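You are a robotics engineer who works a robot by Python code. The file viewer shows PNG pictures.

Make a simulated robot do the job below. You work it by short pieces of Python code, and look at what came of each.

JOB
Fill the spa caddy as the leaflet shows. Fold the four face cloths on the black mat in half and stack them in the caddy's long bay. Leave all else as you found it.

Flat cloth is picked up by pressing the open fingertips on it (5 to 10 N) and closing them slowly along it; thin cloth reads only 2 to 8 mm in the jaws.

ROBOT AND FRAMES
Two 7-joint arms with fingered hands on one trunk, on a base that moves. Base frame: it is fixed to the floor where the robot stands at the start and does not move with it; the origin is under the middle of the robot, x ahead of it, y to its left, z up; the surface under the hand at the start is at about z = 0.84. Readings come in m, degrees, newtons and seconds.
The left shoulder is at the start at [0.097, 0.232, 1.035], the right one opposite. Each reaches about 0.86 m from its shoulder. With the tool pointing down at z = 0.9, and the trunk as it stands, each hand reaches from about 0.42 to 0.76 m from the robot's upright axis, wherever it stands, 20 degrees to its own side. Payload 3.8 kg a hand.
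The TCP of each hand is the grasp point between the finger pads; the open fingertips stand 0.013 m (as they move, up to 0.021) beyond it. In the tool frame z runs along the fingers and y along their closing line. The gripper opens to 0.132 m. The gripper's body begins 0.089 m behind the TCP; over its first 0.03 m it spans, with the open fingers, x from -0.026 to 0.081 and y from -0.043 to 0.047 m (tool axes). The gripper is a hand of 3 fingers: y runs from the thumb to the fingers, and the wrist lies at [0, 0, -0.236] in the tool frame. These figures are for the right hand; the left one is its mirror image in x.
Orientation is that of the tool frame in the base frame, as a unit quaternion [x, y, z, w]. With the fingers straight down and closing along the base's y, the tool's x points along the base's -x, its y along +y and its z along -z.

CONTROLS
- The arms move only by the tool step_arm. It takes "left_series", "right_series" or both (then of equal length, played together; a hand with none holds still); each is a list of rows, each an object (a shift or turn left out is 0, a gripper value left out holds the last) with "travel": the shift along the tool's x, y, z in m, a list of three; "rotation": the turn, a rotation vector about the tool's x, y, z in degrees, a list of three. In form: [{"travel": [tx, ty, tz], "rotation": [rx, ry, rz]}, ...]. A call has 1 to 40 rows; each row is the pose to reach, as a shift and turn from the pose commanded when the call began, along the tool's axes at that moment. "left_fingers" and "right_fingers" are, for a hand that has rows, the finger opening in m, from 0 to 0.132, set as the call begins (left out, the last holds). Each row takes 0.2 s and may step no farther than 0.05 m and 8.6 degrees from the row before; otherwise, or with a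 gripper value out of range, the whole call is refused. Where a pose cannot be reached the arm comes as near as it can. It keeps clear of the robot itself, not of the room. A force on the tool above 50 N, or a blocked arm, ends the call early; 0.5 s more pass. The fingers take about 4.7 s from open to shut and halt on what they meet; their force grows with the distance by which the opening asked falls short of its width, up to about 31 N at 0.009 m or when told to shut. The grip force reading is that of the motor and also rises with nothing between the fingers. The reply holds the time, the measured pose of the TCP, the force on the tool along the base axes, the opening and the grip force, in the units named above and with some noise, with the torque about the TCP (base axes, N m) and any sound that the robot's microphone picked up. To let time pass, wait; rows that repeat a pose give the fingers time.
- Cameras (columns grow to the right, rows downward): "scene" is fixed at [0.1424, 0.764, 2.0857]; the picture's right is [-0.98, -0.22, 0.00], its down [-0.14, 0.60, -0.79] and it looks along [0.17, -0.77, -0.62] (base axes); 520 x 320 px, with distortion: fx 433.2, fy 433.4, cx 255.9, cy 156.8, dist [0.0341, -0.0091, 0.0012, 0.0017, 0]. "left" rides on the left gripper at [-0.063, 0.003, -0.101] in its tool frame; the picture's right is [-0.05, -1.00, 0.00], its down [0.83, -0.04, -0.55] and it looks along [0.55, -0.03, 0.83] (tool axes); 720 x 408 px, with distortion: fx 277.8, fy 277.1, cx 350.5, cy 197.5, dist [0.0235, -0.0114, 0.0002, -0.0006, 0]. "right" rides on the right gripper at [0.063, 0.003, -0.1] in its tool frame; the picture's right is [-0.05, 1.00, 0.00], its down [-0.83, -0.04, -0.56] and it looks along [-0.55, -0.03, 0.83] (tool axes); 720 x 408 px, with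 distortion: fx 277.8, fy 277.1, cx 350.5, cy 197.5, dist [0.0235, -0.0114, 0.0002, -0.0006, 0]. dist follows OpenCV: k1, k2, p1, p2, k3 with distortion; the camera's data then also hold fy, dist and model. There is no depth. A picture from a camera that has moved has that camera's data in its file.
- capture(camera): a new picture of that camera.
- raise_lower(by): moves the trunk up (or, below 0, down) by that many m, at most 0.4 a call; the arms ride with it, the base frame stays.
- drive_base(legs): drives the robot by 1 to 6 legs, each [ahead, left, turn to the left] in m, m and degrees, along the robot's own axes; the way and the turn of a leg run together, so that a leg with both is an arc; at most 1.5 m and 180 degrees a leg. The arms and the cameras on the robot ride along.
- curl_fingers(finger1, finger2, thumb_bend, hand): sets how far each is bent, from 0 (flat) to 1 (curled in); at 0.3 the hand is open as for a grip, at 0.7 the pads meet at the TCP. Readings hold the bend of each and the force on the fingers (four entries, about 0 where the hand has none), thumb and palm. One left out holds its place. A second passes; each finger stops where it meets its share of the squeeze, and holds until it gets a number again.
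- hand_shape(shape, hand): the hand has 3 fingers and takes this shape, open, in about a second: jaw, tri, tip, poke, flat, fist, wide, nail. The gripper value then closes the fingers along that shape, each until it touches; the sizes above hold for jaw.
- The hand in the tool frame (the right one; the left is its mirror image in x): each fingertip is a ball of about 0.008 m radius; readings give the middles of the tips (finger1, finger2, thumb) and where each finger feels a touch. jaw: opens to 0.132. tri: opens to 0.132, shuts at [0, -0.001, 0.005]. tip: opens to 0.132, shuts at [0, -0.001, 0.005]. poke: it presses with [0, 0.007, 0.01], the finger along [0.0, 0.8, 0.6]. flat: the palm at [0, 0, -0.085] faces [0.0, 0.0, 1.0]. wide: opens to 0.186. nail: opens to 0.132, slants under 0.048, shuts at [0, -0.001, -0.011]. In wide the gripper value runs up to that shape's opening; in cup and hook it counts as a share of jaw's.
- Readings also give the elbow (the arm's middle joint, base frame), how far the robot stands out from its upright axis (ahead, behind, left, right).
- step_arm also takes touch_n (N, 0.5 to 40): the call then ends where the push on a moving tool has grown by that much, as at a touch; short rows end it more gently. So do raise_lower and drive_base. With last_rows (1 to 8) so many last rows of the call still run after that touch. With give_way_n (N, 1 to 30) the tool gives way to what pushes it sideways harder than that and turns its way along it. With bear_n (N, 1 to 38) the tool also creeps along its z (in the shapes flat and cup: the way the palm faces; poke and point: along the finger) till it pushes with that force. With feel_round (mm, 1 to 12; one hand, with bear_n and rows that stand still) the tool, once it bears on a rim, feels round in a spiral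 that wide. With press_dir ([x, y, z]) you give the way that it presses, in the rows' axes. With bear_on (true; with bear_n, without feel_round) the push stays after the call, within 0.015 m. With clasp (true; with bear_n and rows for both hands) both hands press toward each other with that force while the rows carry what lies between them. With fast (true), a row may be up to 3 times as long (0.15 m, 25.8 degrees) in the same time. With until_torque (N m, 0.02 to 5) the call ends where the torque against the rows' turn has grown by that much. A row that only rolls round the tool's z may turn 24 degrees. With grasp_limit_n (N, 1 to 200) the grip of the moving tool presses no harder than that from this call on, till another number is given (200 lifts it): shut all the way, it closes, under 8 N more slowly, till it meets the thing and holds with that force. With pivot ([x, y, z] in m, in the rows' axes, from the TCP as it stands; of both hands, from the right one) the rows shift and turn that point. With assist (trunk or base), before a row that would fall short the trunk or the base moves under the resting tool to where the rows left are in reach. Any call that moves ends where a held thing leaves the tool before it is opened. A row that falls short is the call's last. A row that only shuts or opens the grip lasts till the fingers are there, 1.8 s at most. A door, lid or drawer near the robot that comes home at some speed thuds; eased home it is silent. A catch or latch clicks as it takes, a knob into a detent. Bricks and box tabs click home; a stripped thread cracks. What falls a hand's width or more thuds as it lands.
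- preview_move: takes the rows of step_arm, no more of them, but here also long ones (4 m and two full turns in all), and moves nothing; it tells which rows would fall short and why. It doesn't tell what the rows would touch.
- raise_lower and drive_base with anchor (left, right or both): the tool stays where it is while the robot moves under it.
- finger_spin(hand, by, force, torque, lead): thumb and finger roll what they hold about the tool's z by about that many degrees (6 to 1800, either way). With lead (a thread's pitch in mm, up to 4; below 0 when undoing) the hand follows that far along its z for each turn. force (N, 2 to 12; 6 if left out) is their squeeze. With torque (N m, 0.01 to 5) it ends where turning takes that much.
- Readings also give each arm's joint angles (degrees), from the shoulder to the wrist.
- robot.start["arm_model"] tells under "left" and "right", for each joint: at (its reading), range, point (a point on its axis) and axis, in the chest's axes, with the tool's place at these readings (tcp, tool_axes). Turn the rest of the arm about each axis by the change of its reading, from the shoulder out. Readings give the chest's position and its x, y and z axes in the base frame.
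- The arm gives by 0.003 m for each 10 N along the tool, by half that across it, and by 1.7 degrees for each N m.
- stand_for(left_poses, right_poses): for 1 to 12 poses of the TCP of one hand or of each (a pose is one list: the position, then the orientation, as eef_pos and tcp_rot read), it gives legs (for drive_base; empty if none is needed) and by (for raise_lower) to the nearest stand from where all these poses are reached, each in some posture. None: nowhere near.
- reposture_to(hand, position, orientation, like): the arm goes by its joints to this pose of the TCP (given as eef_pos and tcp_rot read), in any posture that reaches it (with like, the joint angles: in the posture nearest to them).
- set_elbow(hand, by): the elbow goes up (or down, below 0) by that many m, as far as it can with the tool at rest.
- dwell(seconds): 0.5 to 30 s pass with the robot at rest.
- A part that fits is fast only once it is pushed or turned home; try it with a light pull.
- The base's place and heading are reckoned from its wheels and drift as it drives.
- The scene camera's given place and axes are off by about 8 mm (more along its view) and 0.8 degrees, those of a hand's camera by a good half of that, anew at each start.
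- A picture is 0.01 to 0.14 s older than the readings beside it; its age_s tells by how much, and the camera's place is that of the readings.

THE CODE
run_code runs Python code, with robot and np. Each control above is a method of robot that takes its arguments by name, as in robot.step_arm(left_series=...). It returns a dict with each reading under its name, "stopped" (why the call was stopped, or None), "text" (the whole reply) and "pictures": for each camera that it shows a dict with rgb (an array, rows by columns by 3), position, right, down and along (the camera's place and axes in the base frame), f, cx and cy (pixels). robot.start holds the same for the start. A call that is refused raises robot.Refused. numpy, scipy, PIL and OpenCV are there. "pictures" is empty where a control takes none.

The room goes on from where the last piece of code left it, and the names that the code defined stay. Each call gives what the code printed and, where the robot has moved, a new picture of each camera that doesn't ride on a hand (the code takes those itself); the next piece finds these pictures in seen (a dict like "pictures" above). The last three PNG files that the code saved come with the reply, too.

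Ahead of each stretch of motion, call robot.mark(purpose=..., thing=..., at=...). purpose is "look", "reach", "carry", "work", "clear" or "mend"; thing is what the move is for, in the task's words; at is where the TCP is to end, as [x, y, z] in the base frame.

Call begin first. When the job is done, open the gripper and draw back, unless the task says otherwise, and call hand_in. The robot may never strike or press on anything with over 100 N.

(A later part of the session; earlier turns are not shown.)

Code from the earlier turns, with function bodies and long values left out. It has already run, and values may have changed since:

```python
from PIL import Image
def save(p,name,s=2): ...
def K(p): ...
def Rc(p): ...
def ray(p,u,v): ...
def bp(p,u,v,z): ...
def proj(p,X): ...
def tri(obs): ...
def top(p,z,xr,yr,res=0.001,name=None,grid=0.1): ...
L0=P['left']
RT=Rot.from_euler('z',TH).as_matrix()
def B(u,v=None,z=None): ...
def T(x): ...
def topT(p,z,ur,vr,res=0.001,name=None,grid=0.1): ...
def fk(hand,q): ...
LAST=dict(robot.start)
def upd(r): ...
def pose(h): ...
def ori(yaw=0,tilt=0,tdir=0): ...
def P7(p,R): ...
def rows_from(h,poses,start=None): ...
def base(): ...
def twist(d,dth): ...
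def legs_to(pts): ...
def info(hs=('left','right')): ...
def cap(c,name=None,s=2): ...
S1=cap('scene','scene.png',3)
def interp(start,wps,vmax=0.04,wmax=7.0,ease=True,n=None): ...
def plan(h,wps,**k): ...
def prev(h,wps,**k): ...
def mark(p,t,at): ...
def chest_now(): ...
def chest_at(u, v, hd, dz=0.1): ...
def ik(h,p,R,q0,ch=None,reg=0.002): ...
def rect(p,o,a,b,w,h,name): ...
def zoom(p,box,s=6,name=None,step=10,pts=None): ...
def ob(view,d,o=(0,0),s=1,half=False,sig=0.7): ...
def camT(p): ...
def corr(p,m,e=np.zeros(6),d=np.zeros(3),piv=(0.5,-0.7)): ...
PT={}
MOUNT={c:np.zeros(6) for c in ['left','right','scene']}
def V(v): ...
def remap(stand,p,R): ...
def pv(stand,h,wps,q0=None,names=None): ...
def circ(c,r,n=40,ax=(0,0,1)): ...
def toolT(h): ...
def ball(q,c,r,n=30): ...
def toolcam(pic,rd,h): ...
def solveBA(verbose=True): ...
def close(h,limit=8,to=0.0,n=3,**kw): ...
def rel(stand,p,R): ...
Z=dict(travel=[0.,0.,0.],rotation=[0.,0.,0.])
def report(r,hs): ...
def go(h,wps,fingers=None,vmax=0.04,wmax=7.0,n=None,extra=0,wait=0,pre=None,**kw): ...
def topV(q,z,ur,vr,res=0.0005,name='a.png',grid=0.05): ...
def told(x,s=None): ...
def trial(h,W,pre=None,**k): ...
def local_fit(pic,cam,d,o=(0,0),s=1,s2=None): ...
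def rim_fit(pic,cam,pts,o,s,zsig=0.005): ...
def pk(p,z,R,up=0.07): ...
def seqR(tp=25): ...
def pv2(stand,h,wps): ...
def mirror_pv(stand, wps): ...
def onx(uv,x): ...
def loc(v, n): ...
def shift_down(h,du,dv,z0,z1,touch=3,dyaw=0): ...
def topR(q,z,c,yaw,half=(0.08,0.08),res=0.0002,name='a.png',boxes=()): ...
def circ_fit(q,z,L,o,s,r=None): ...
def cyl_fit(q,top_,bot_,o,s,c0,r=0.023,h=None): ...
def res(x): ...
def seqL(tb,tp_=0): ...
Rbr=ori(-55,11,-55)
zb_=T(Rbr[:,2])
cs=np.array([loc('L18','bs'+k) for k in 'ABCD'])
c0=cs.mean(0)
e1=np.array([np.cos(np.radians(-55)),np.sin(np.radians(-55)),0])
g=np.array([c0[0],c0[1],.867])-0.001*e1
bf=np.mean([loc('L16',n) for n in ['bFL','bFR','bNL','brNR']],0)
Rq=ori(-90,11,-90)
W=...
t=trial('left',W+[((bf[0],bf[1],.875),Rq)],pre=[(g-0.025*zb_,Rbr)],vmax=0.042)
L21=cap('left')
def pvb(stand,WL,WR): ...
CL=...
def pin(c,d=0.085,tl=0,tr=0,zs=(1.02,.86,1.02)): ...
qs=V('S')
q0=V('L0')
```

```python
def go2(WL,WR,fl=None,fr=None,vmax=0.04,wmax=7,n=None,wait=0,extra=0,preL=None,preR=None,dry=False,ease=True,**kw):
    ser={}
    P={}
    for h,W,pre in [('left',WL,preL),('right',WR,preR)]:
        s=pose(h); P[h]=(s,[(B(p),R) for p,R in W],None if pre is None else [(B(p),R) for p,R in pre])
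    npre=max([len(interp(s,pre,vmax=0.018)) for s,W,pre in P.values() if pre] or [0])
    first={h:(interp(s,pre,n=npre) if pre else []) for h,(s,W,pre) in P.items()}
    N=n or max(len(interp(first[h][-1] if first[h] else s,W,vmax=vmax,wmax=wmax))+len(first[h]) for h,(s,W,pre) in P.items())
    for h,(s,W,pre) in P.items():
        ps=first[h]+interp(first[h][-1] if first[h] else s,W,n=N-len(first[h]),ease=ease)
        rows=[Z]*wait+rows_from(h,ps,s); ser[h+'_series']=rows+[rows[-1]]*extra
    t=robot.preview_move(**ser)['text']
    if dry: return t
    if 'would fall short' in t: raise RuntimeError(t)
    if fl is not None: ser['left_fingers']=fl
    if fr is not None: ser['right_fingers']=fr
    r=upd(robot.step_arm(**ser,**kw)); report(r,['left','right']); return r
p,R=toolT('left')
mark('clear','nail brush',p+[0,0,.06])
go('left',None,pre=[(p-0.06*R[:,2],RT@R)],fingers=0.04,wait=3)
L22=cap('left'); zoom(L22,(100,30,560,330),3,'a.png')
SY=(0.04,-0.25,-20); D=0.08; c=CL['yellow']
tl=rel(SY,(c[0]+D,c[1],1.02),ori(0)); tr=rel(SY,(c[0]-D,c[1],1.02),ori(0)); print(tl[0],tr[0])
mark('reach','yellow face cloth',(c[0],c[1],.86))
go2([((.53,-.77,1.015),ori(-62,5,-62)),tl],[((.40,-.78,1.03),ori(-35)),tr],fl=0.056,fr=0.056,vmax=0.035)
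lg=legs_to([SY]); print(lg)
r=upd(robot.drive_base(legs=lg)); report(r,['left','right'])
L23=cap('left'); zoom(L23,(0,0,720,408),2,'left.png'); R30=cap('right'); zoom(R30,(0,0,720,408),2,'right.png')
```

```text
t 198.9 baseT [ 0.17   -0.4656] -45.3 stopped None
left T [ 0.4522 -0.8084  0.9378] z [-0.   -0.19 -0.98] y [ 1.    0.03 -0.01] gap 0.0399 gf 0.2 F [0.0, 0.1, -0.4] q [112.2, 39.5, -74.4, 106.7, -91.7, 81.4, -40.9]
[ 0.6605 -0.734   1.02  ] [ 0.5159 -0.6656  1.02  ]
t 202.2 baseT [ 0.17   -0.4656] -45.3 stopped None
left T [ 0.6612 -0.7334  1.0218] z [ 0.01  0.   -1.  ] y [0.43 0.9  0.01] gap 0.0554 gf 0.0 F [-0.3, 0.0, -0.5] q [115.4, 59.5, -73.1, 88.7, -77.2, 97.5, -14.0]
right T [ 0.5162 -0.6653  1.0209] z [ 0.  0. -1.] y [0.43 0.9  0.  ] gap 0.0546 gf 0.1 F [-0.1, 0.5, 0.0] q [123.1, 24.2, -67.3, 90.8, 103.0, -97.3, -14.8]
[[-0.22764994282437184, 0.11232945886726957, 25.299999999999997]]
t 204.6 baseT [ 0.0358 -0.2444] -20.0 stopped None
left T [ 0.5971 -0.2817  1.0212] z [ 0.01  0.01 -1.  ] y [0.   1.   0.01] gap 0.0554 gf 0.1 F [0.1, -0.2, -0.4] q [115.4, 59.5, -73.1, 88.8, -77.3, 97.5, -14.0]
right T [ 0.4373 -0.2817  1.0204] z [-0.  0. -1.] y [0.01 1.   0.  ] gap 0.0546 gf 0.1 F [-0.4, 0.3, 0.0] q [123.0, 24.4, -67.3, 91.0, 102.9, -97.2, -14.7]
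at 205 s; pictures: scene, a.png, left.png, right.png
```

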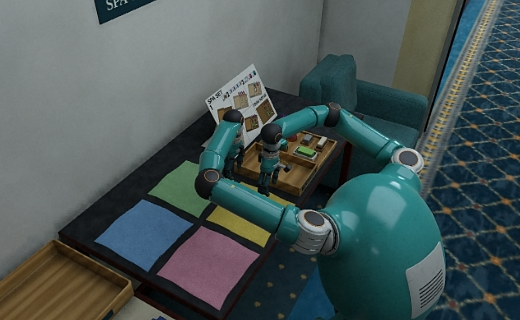

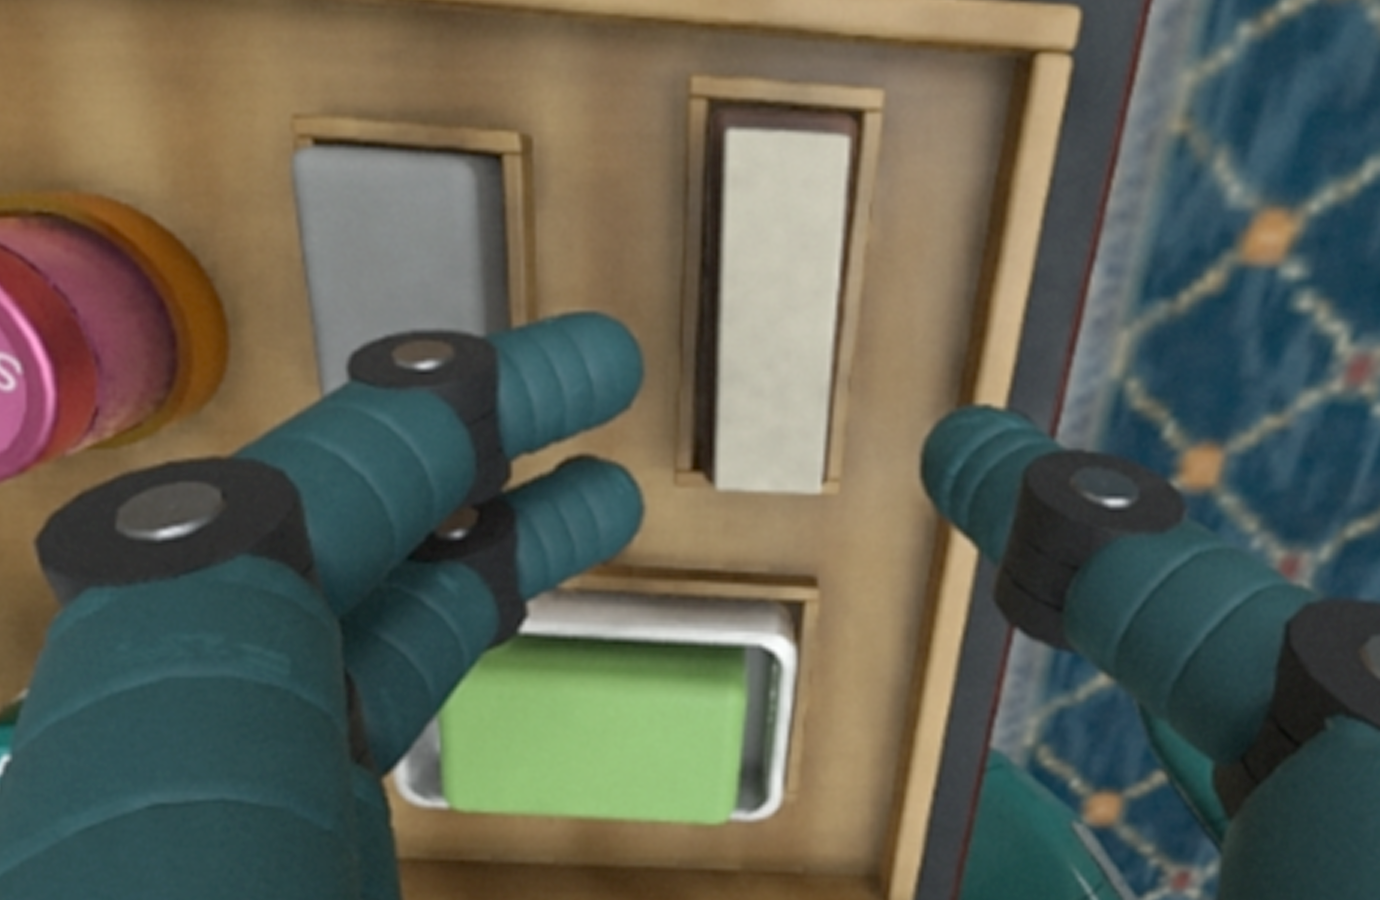

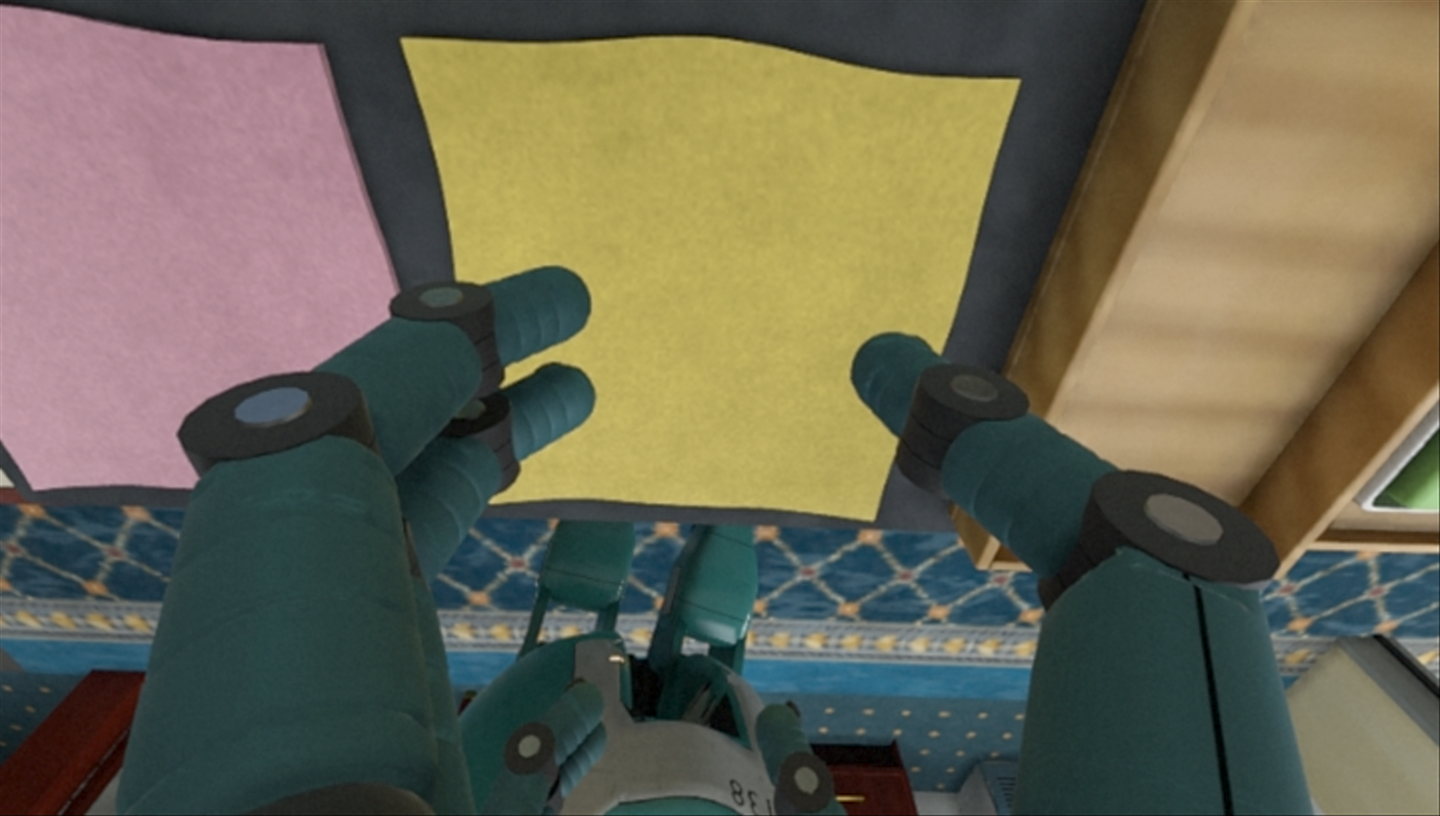

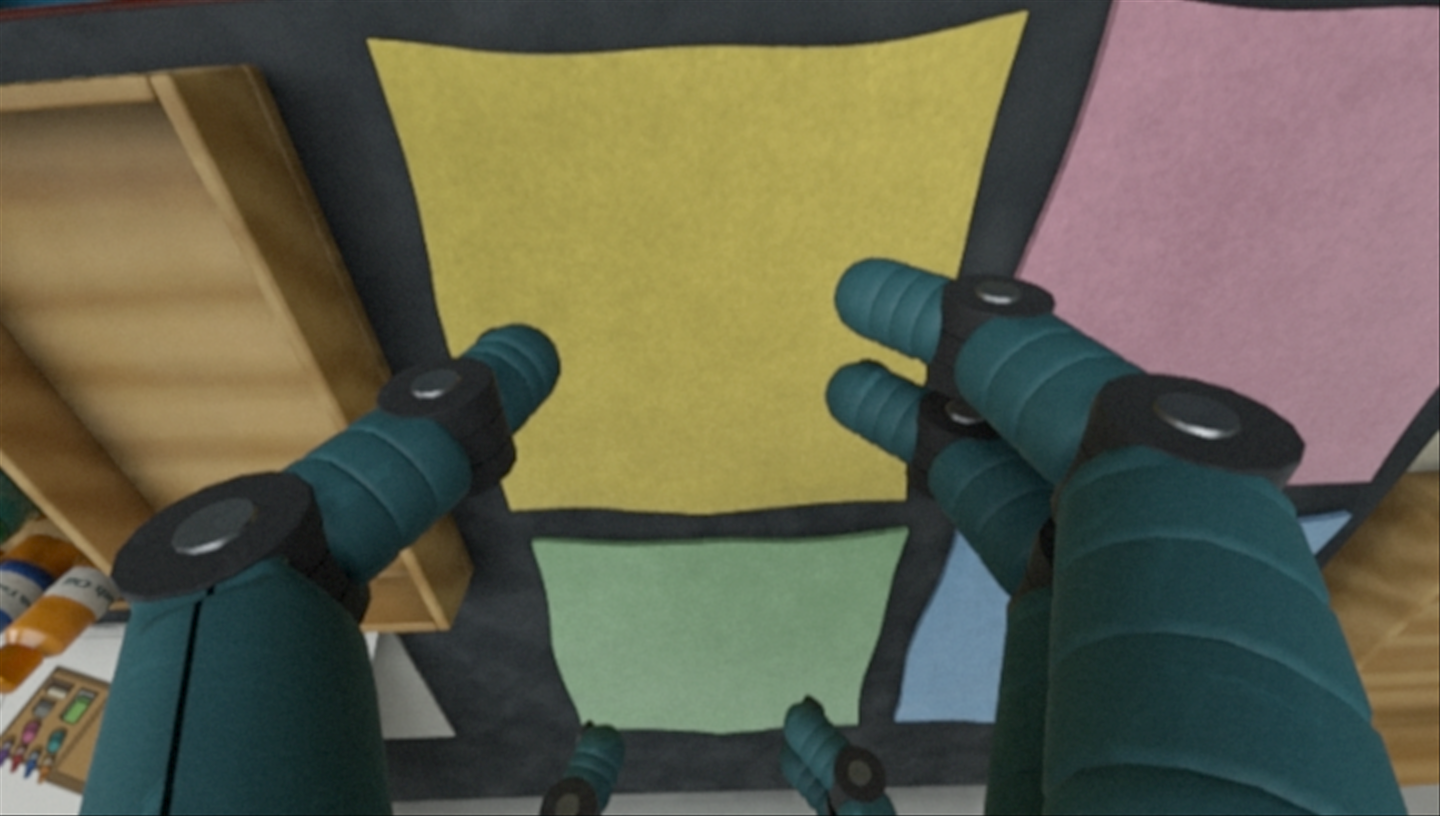

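```python
ZC={'left':0.849,'right':0.851}
def corners(pic,h,d,z=None):
    q=corr(pic,MOUNT[h]); out={k:bp(q,a_/2,b_/2,z or ZC[h]) for k,(a_,b_) in d.items()}
    for k,v in out.items(): print(h,k,v)
    return out
a=corners(L23,'left',dict(FL=(401,38),FR=(1021,79),NR=(875,521)))
b=corners(R30,'right',dict(NR=(367,38),NL=(1028,11),FR=(511,511),FL=(907,499)))
I1=topR(corr(L23,MOUNT['left']),ZC['left'],c,0,(0.16,0.17),res=0.0005,name=None,boxes=[(0.26,0.26),(0.16,0.0)]); I2=topR(corr(R30,MOUNT['right']),ZC['right'],c,0,(0.16,0.17),res=0.0005,name=None,boxes=[(0.26,0.26),(0.16,0.0)])
Image.fromarray(np.hstack([np.array(I1),np.array(I2)])).save('a.png'); print(c)
```

```text
left FL [ 0.6484 -0.1508  0.849 ]
left FR [ 0.6483 -0.41    0.849 ]
left NR [ 0.3864 -0.407   0.849 ]
right NR [ 0.3811 -0.4097  0.851 ]
right NL [ 0.3836 -0.1498  0.851 ]
right FR [ 0.646  -0.4158  0.851 ]
right FL [ 0.6484 -0.1533  0.851 ]
[ 0.5181 -0.283   0.8478]
at 205 s; pictures: a.png
```

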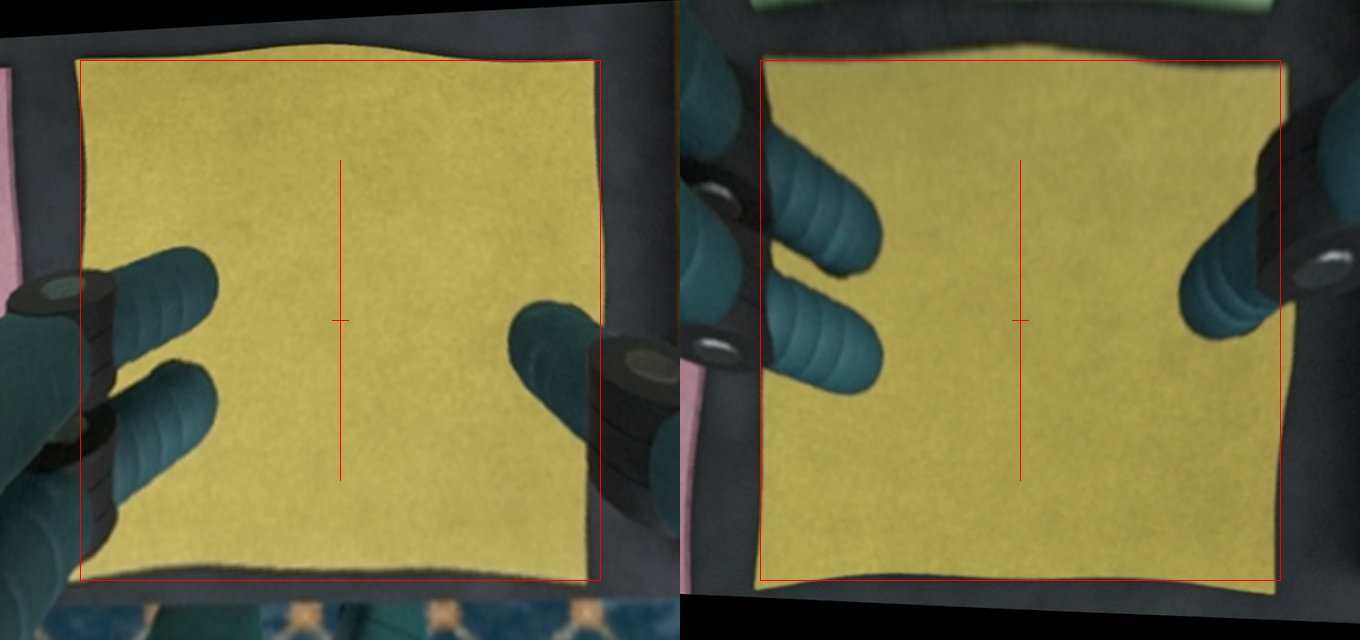

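```python
def still(n=1,**kw):
    r=upd(robot.step_arm(left_series=[Z]*n,right_series=[Z]*n,**kw)); report(r,['left','right']); return r
O=ori(0)
pl=np.array([0.518+D,-0.282]); pr=np.array([0.516-D,-0.2815])
go2([((*pl,.92),O),((*pl,.869),O)],[((*pr,.92),O),((*pr,.871),O)],vmax=0.03)
mark('work','yellow face cloth',(c[0],c[1],.86))
r=still(6,bear_n=7); print(r['text'])
L24=cap('left'); R31=cap('right')
Image.fromarray(np.vstack([np.array(zoom(L24,(0,0,720,408),2)),np.array(zoom(R31,(0,0,720,408),2))])).save('a.png')
```

```text
t 206.6 baseT [ 0.0357 -0.2443] -20.0 stopped None
left T [ 0.5973 -0.2813  0.869 ] z [-0. -0. -1.] y [-0.  1. -0.] gap 0.0554 gf 0.0 F [0.3, 0.0, -0.3] q [101.0, 56.9, -77.6, 92.4, -87.9, 83.2, -12.4]
right T [ 0.4355 -0.281   0.871 ] z [-0.  0. -1.] y [-0.  1.  0.] gap 0.0546 gf 0.1 F [-0.3, 0.5, 0.2] q [110.3, 21.2, -78.1, 95.1, 89.4, -85.8, -13.1]
t 208.0 baseT [ 0.0356 -0.2442] -20.0 stopped None
left T [ 0.5976 -0.2819  0.8572] z [-0.  0. -1.] y [0. 1. 0.] gap 0.0559 gf 0.0 F [0.7, 0.4, 9.5] q [100.0, 56.1, -78.0, 91.7, -88.9, 82.3, -12.6]
right T [ 0.4353 -0.2806  0.8606] z [ 0.  0. -1.] y [-0.  1.  0.] gap 0.055 gf 0.1 F [-0.1, -0.6, 6.9] q [109.2, 20.8, -78.8, 94.9, 88.2, -84.9, -13.2]
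time: 208.0
left_eef_pos: [0.4922, -0.4409, 0.8572]
left_tcp_rot: [0.145, 0.989, 0.001, 0.0]
left_contact_force: [0.7, 0.4, 9.5]
left_mean force: [0.06, -0.16, 1.66]
left_wrist_torque: [0.28, -0.07, -0.02]
left_finger_gap: 0.0559
left_grasp_force: 0.0
left_shape: jaw
left_bend: [0.53, 0.53, 0.53]
left_finger forces: [0.0, 0.1, 0.0, 0.1, 0.0, 0.0]
left_fingertips: [[-0.0117, 0.0369, 0.0052], [0.0117, 0.036, 0.0049], [0.0003, -0.0371, 0.0038]]
left_joint angles: [100.0, 56.1, -78.0, 91.7, -88.9, 82.3, -12.6]
left_elbow: [0.485, -0.146, 1.1329]
right_eef_pos: [0.337, -0.3933, 0.8606]
right_tcp_rot: [0.143, 0.99, 0.002, 0.001]
right_contact_force: [-0.1, -0.6, 6.9]
right_mean force: [-0.23, 0.3, 1.98]
right_wrist_torque: [0.02, -0.04, -0.02]
right_finger_gap: 0.055
right_grasp_force: 0.1
right_shape: jaw
right_bend: [0.54, 0.53, 0.53]
right_finger forces: [0.0, 0.0, 0.1, 0.1, 0.1, 0.0]
right_fingertips: [[0.0121, 0.035, 0.0052], [-0.012, 0.0355, 0.0059], [0.0002, -0.0374, 0.0047]]
right_joint angles: [109.2, 20.8, -78.8, 94.9, 88.2, -84.9, -13.2]
right_elbow: [0.1649, -0.6378, 1.1231]
left joints allow a turn about the tool's z of: [160.0, -180.0]
right joints allow a turn about the tool's z of: [180.0, -150.0]
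trunk travel left (down, up): [-0.42, 0.062]
robot x, y, heading: [-0.0356, -0.2442, -36.6]
stands out: [0.62, 0.28, 0.46, 0.3]
chest position: [-0.0145, -0.2633, 1.123]
chest axes: [[0.7501, -0.5581, -0.3548], [0.597, 0.8022, 0.0003], [0.2845, -0.212, 0.935]]
stops so far: 1
at 208 s; pictures: scene, a.png
```

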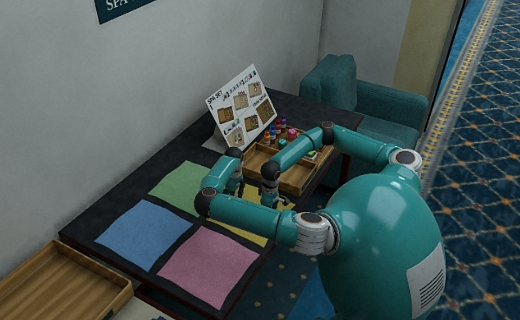

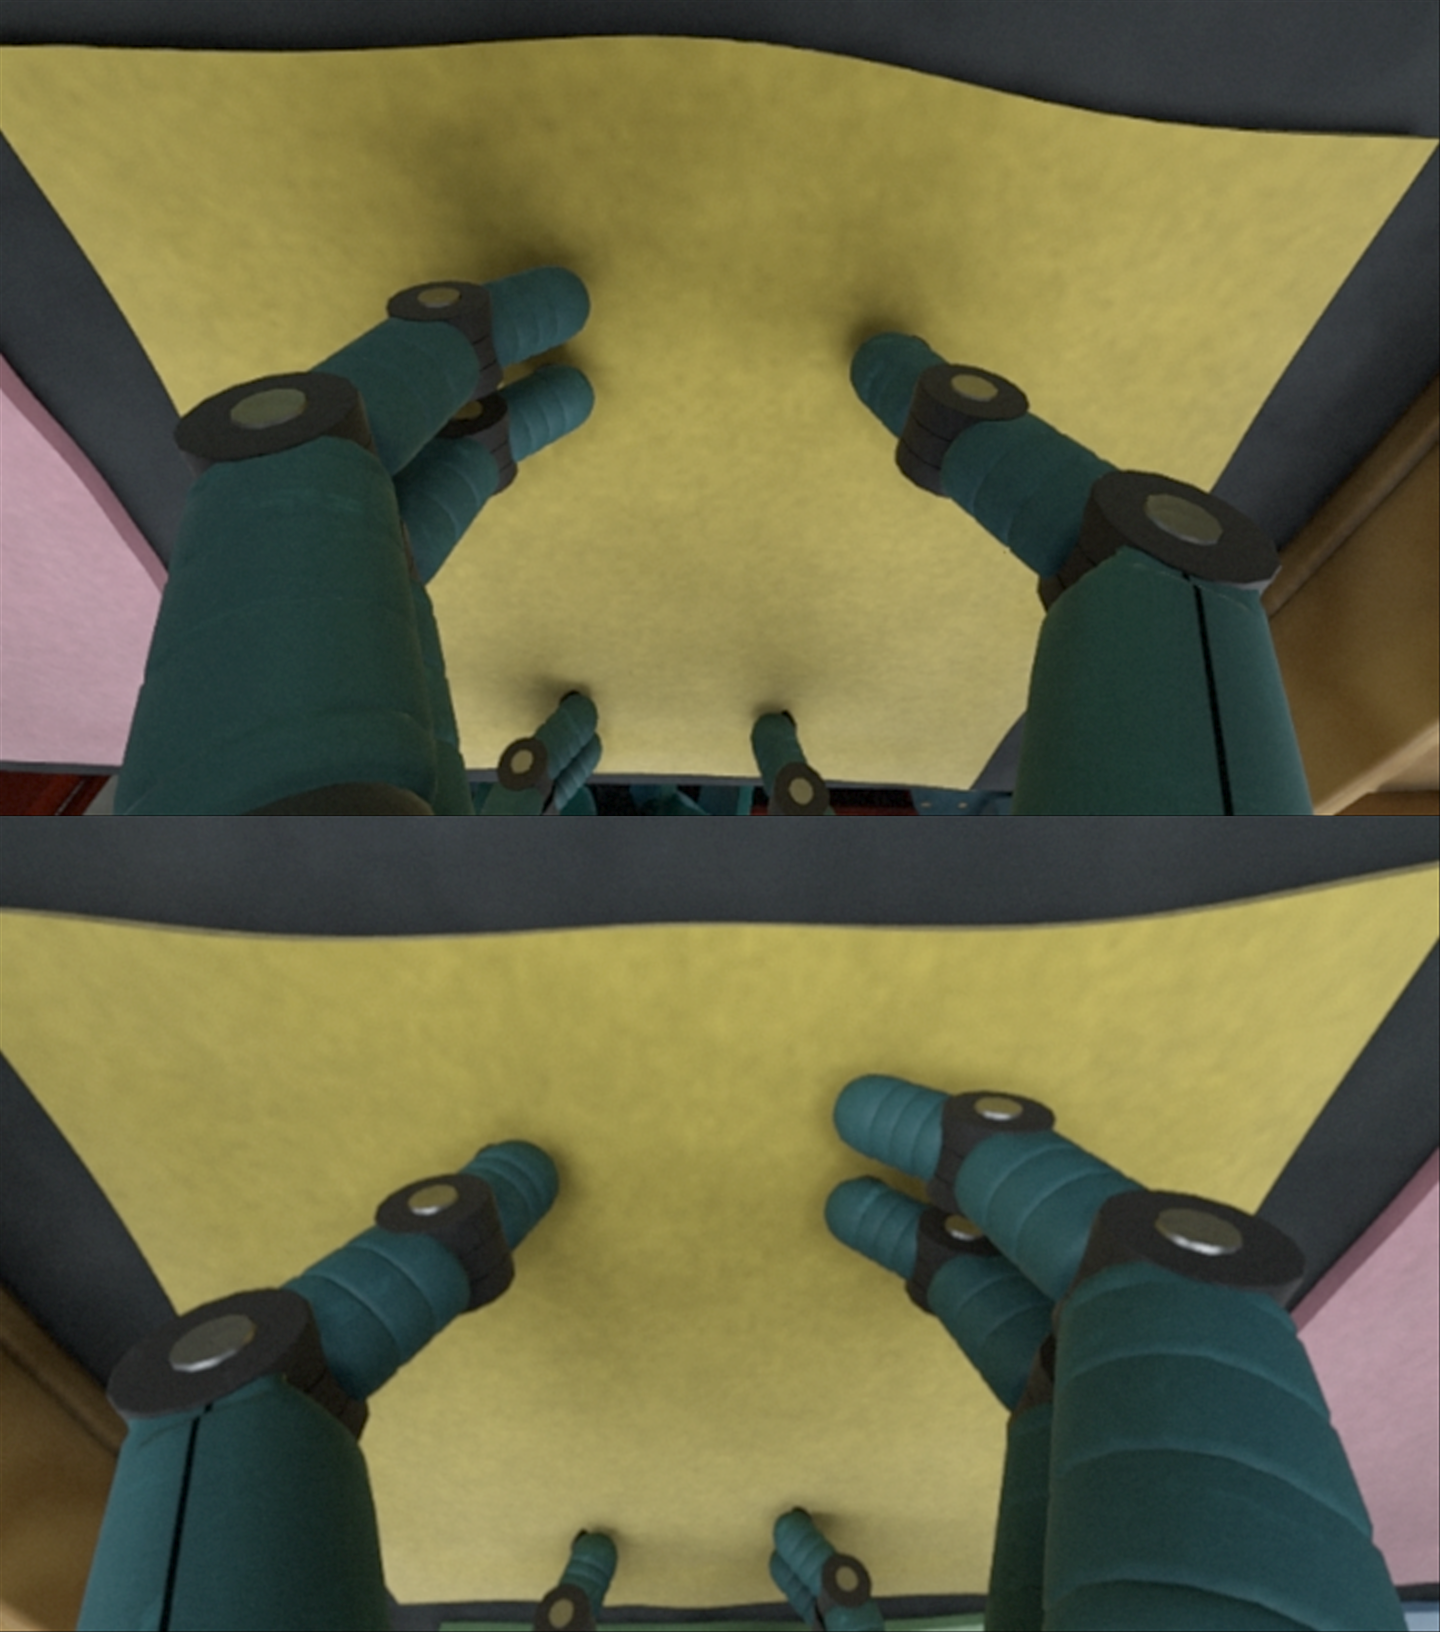

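```python
rl=[dict(travel=[0.,0,0],rotation=[-1.0,0,0])]*12
r=upd(robot.step_arm(left_series=rl,right_series=[Z]*12,left_fingers=0.0,right_fingers=0.0,bear_n=7,grasp_limit_n=25)); report(r,['left','right'])
print(LAST['left_wrist_torque'],LAST['right_wrist_torque'],LAST['left_fingertips'],LAST['right_fingertips'],LAST['left_finger forces'],LAST['right_finger forces'])
def both(name='a.png'):
    L=cap('left'); R_=cap('right')
    Image.fromarray(np.vstack([np.array(zoom(L,(0,0,720,408),2)),np.array(zoom(R_,(0,0,720,408),2))])).save(name); return L,R_
L25,R32=both()
```

```text
t 210.9 baseT [ 0.0357 -0.2442] -20.0 stopped None
left T [ 0.5972 -0.2811  0.8555] z [ 0.01  0.02 -1.  ] y [0.   1.   0.02] gap 0.0162 gf 25.4 F [-0.8, 3.6, 9.7] q [100.3, 55.6, -78.5, 91.6, -89.4, 83.0, -12.0]
right T [ 0.435  -0.2801  0.8595] z [-0.  0. -1.] y [-0.  1.  0.] gap 0.0181 gf 24.8 F [1.8, 1.0, 4.0] q [109.1, 20.8, -78.8, 94.8, 88.1, -84.9, -13.1]
[0.18, -0.04, 0.01] [0.03, 0.0, -0.03] [[-0.0121, 0.0148, 0.0042], [0.0119, 0.0179, 0.0042], [-0.0002, -0.0039, -0.0005]] [[0.0122, 0.0219, 0.0033], [-0.0117, 0.0211, 0.0029], [0.0001, 0.002, -0.0022]] [0.1, 0.0, 0.1, 0.0, 0.0, 0.0] [0.0, 0.1, 0.0, 0.0, 0.0, 0.0]
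at 211 s; pictures: scene, a.png
```

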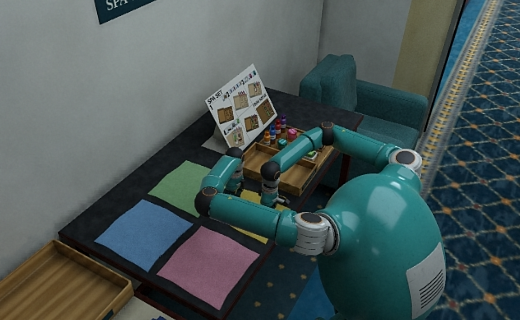

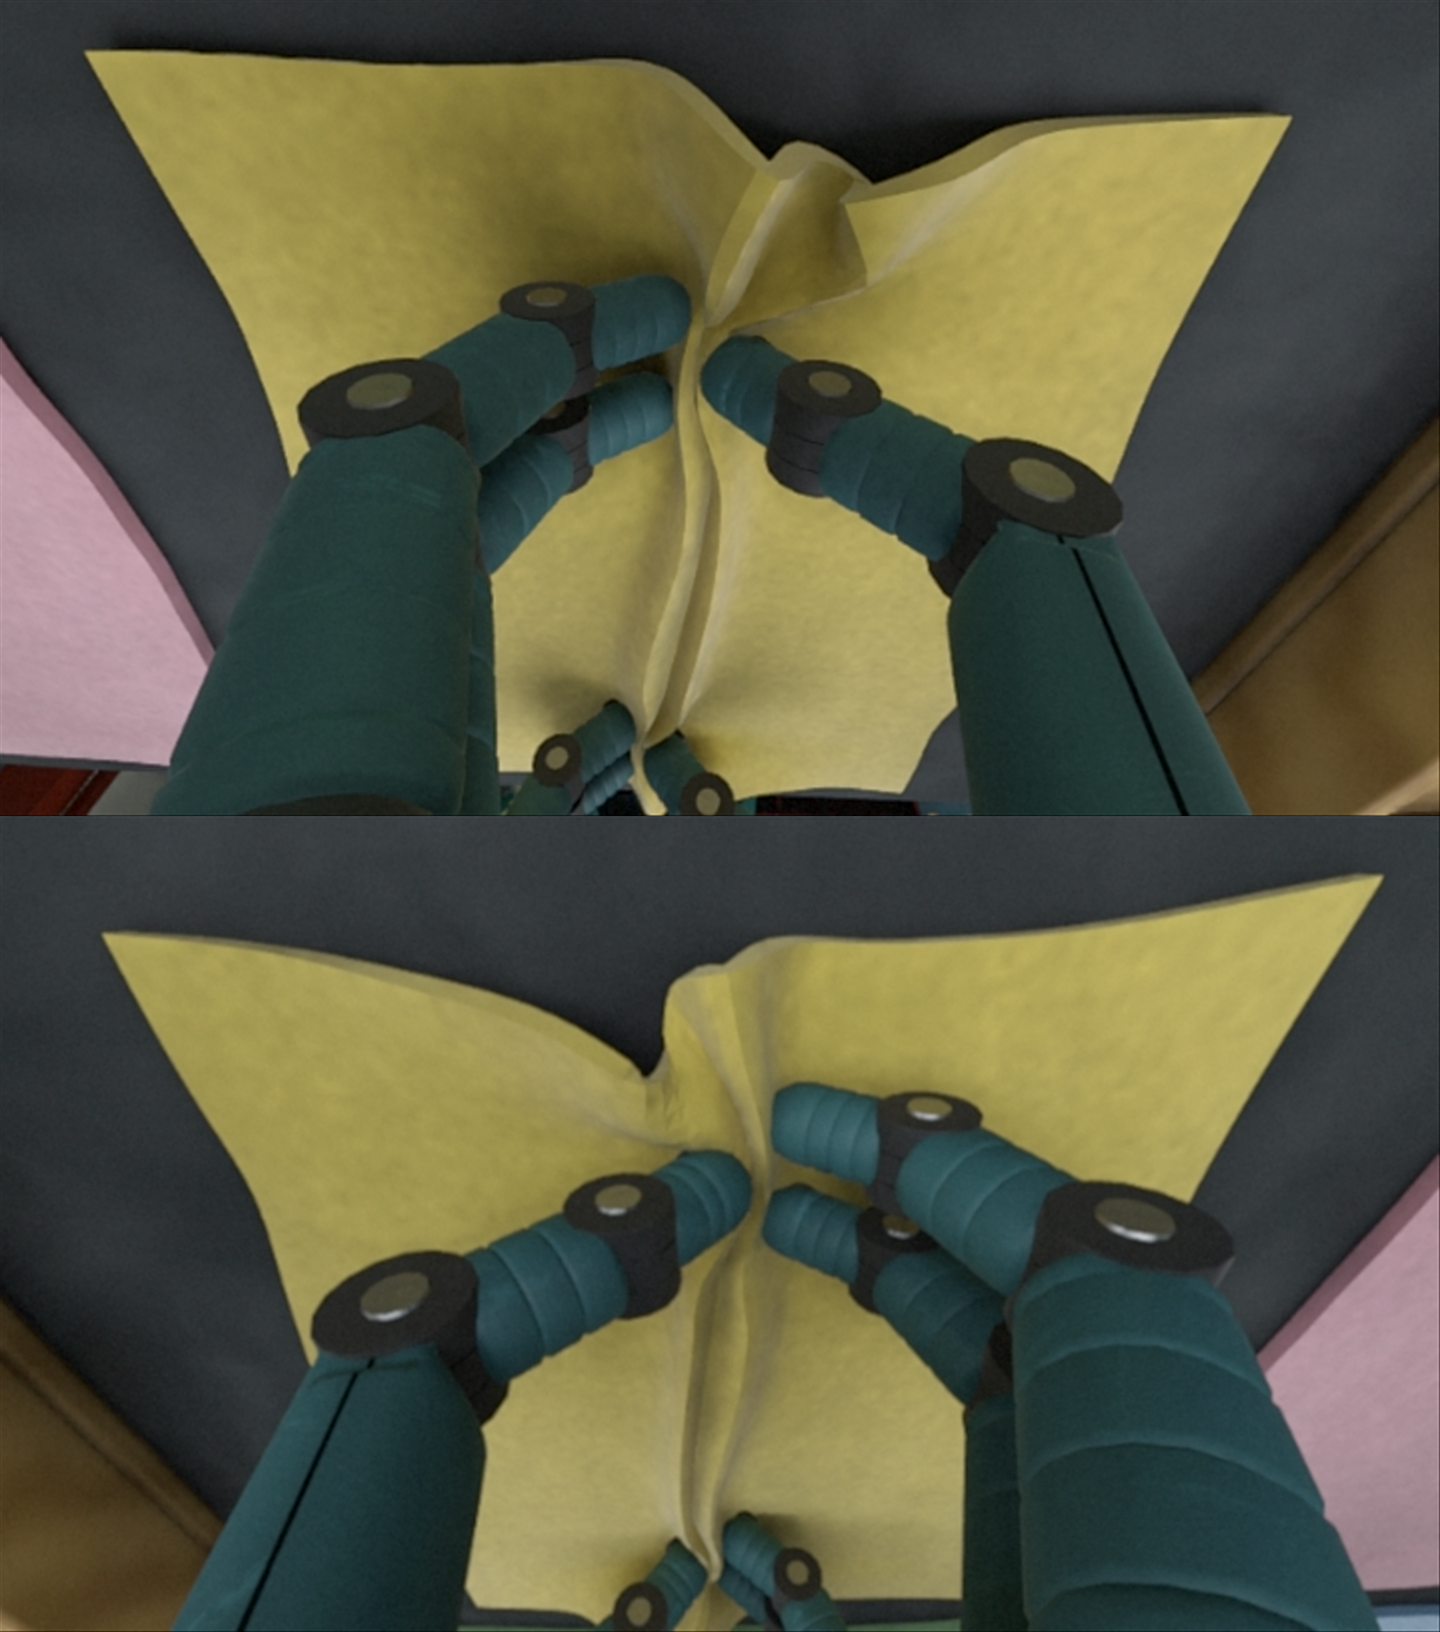

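```python
pL,RL=toolT('left'); pR,RR=toolT('right')
mark('work','yellow face cloth',(c[0],c[1],1.03))
go2([((pL[0],pL[1],1.03),O)],[((pR[0],pR[1],1.033),O)],vmax=0.02)
print(LAST['left_fingertips'],LAST['right_fingertips'])
L26,R33=both(); Sx=cap('scene'); zoom(Sx,(170,120,350,280),7,'b.png')
```

```text
t 213.6 baseT [ 0.0357 -0.2443] -20.0 stopped None
left T [ 0.5979 -0.281   1.0264] z [-0.01 -0.01 -1.  ] y [-0.    1.   -0.01] gap 0.0132 gf 25.4 F [-0.8, 0.2, -0.7] q [114.1, 59.1, -70.3, 87.5, -77.4, 99.3, -14.6]
right T [ 0.4356 -0.2806  1.0314] z [ 0.01 -0.01 -1.  ] y [ 0.    1.   -0.01] gap 0.0113 gf 25.2 F [0.4, 0.4, -0.2] q [123.9, 24.0, -66.3, 90.4, 103.3, -98.8, -14.5]
[[-0.0124, 0.0153, 0.0049], [0.0128, 0.0158, 0.0038], [0.0006, -0.0045, -0.0004]] [[0.0121, 0.0207, 0.0036], [-0.0119, 0.0209, 0.0043], [-0.0003, 0.0027, -0.0009]]
at 216 s; pictures: scene, a.png, b.png
```

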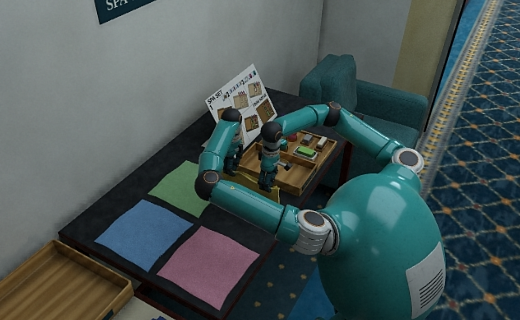

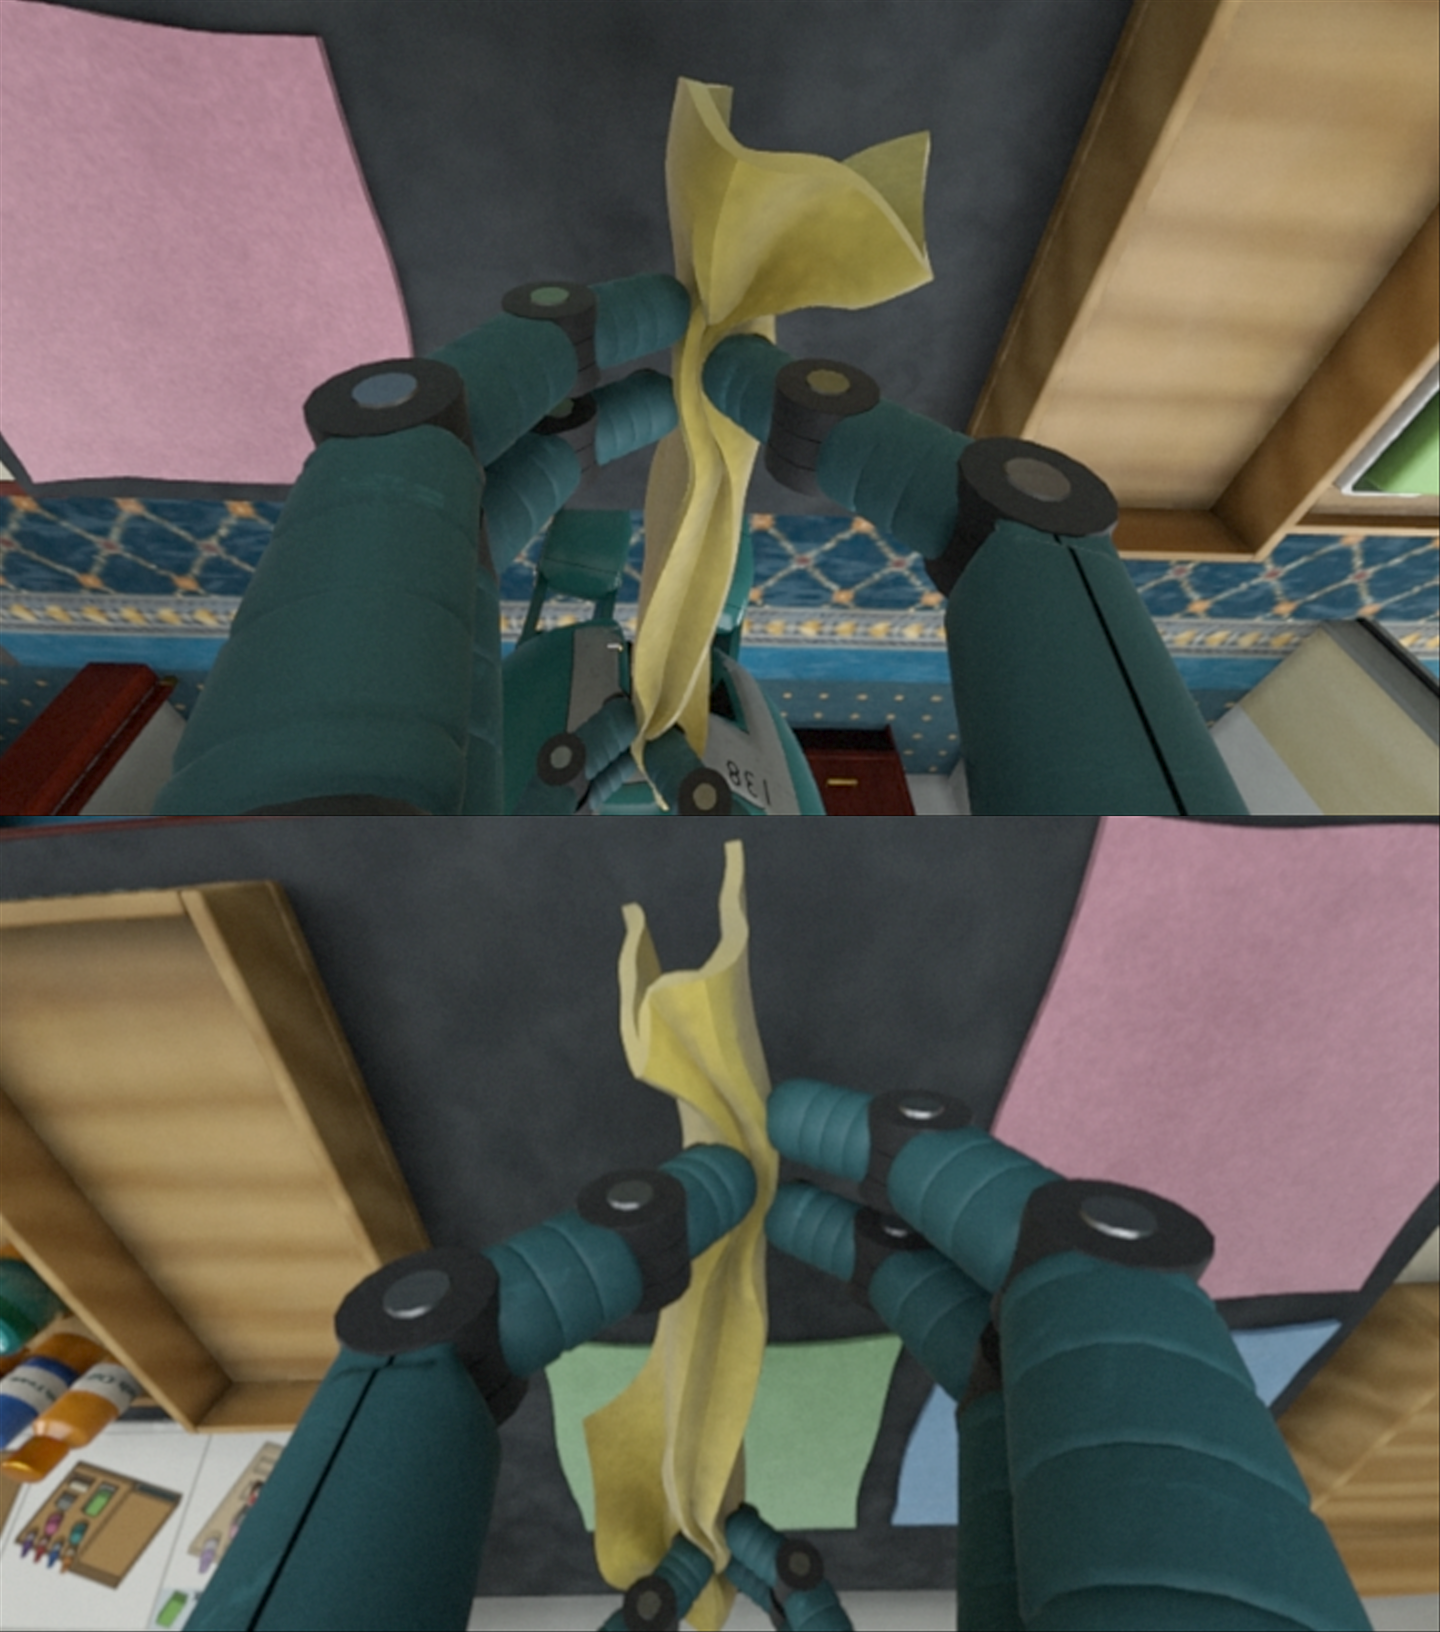

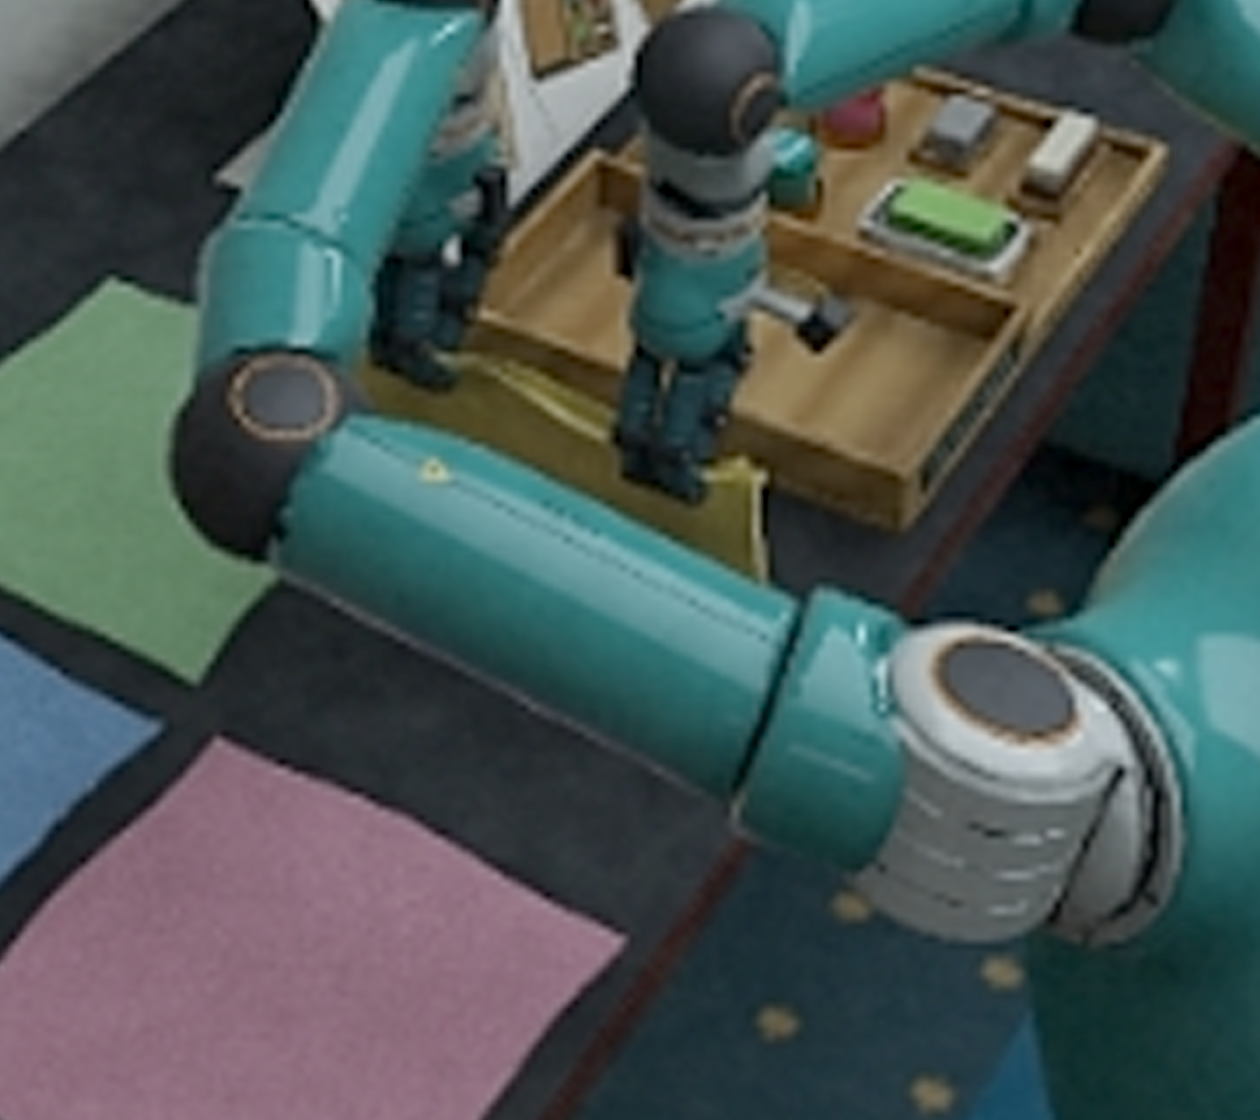

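```python
import time
print(toolT('left')[0],toolT('right')[0])
print(list(LAST.keys()))
both('b.png')
s=cap('scene')
from PIL import Image
Image.fromarray(s['rgb']).resize((1560,960),Image.LANCZOS).save('s.png')
```

```text
[ 0.5979 -0.281   1.0264] [ 0.4356 -0.2806  1.0314]
['stopped', 'text', 'time', 'left_eef_pos', 'left_tcp_rot', 'left_contact_force', 'left_wrist_torque', 'left_finger_gap', 'left_grasp_force', 'left_shape', 'left_bend', 'left_finger forces', 'left_fingertips', 'left_joint angles', 'left_elbow', 'right_eef_pos', 'right_tcp_rot', 'right_contact_force', 'right_wrist_torque', 'right_finger_gap', 'right_grasp_force', 'right_shape', 'right_bend', 'right_finger forces', 'right_fingertips', 'right_joint angles', 'right_elbow', 'trunk travel left (down, up)', 'robot x, y, heading', 'stands out', 'chest position', 'chest axes', 'pictures', 'arm_model', "left joints allow a turn about the tool's z of", 'left_mean force', 'left_touch', 'right_mean force', 'stopped in row 8 (left hand)', 'stopped in row 9 (left hand)', 'stops so far', 'stopped in leg 1', "right joints allow a turn about the tool's z of", 'right_touch', 'stopped in row 10 (right hand)', 'stopped in row 8 (right hand)', 'stopped in row 6 (right hand)', 'stopped in row 4 (right hand)', 'stopped in row 5 (right hand)', 'stopped in row 9 (right hand)', 'stopped in row 7 (right hand)', 'cut short', 'stopped in row 7 (left hand)']
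at 216 s; pictures: b.png, s.png
```

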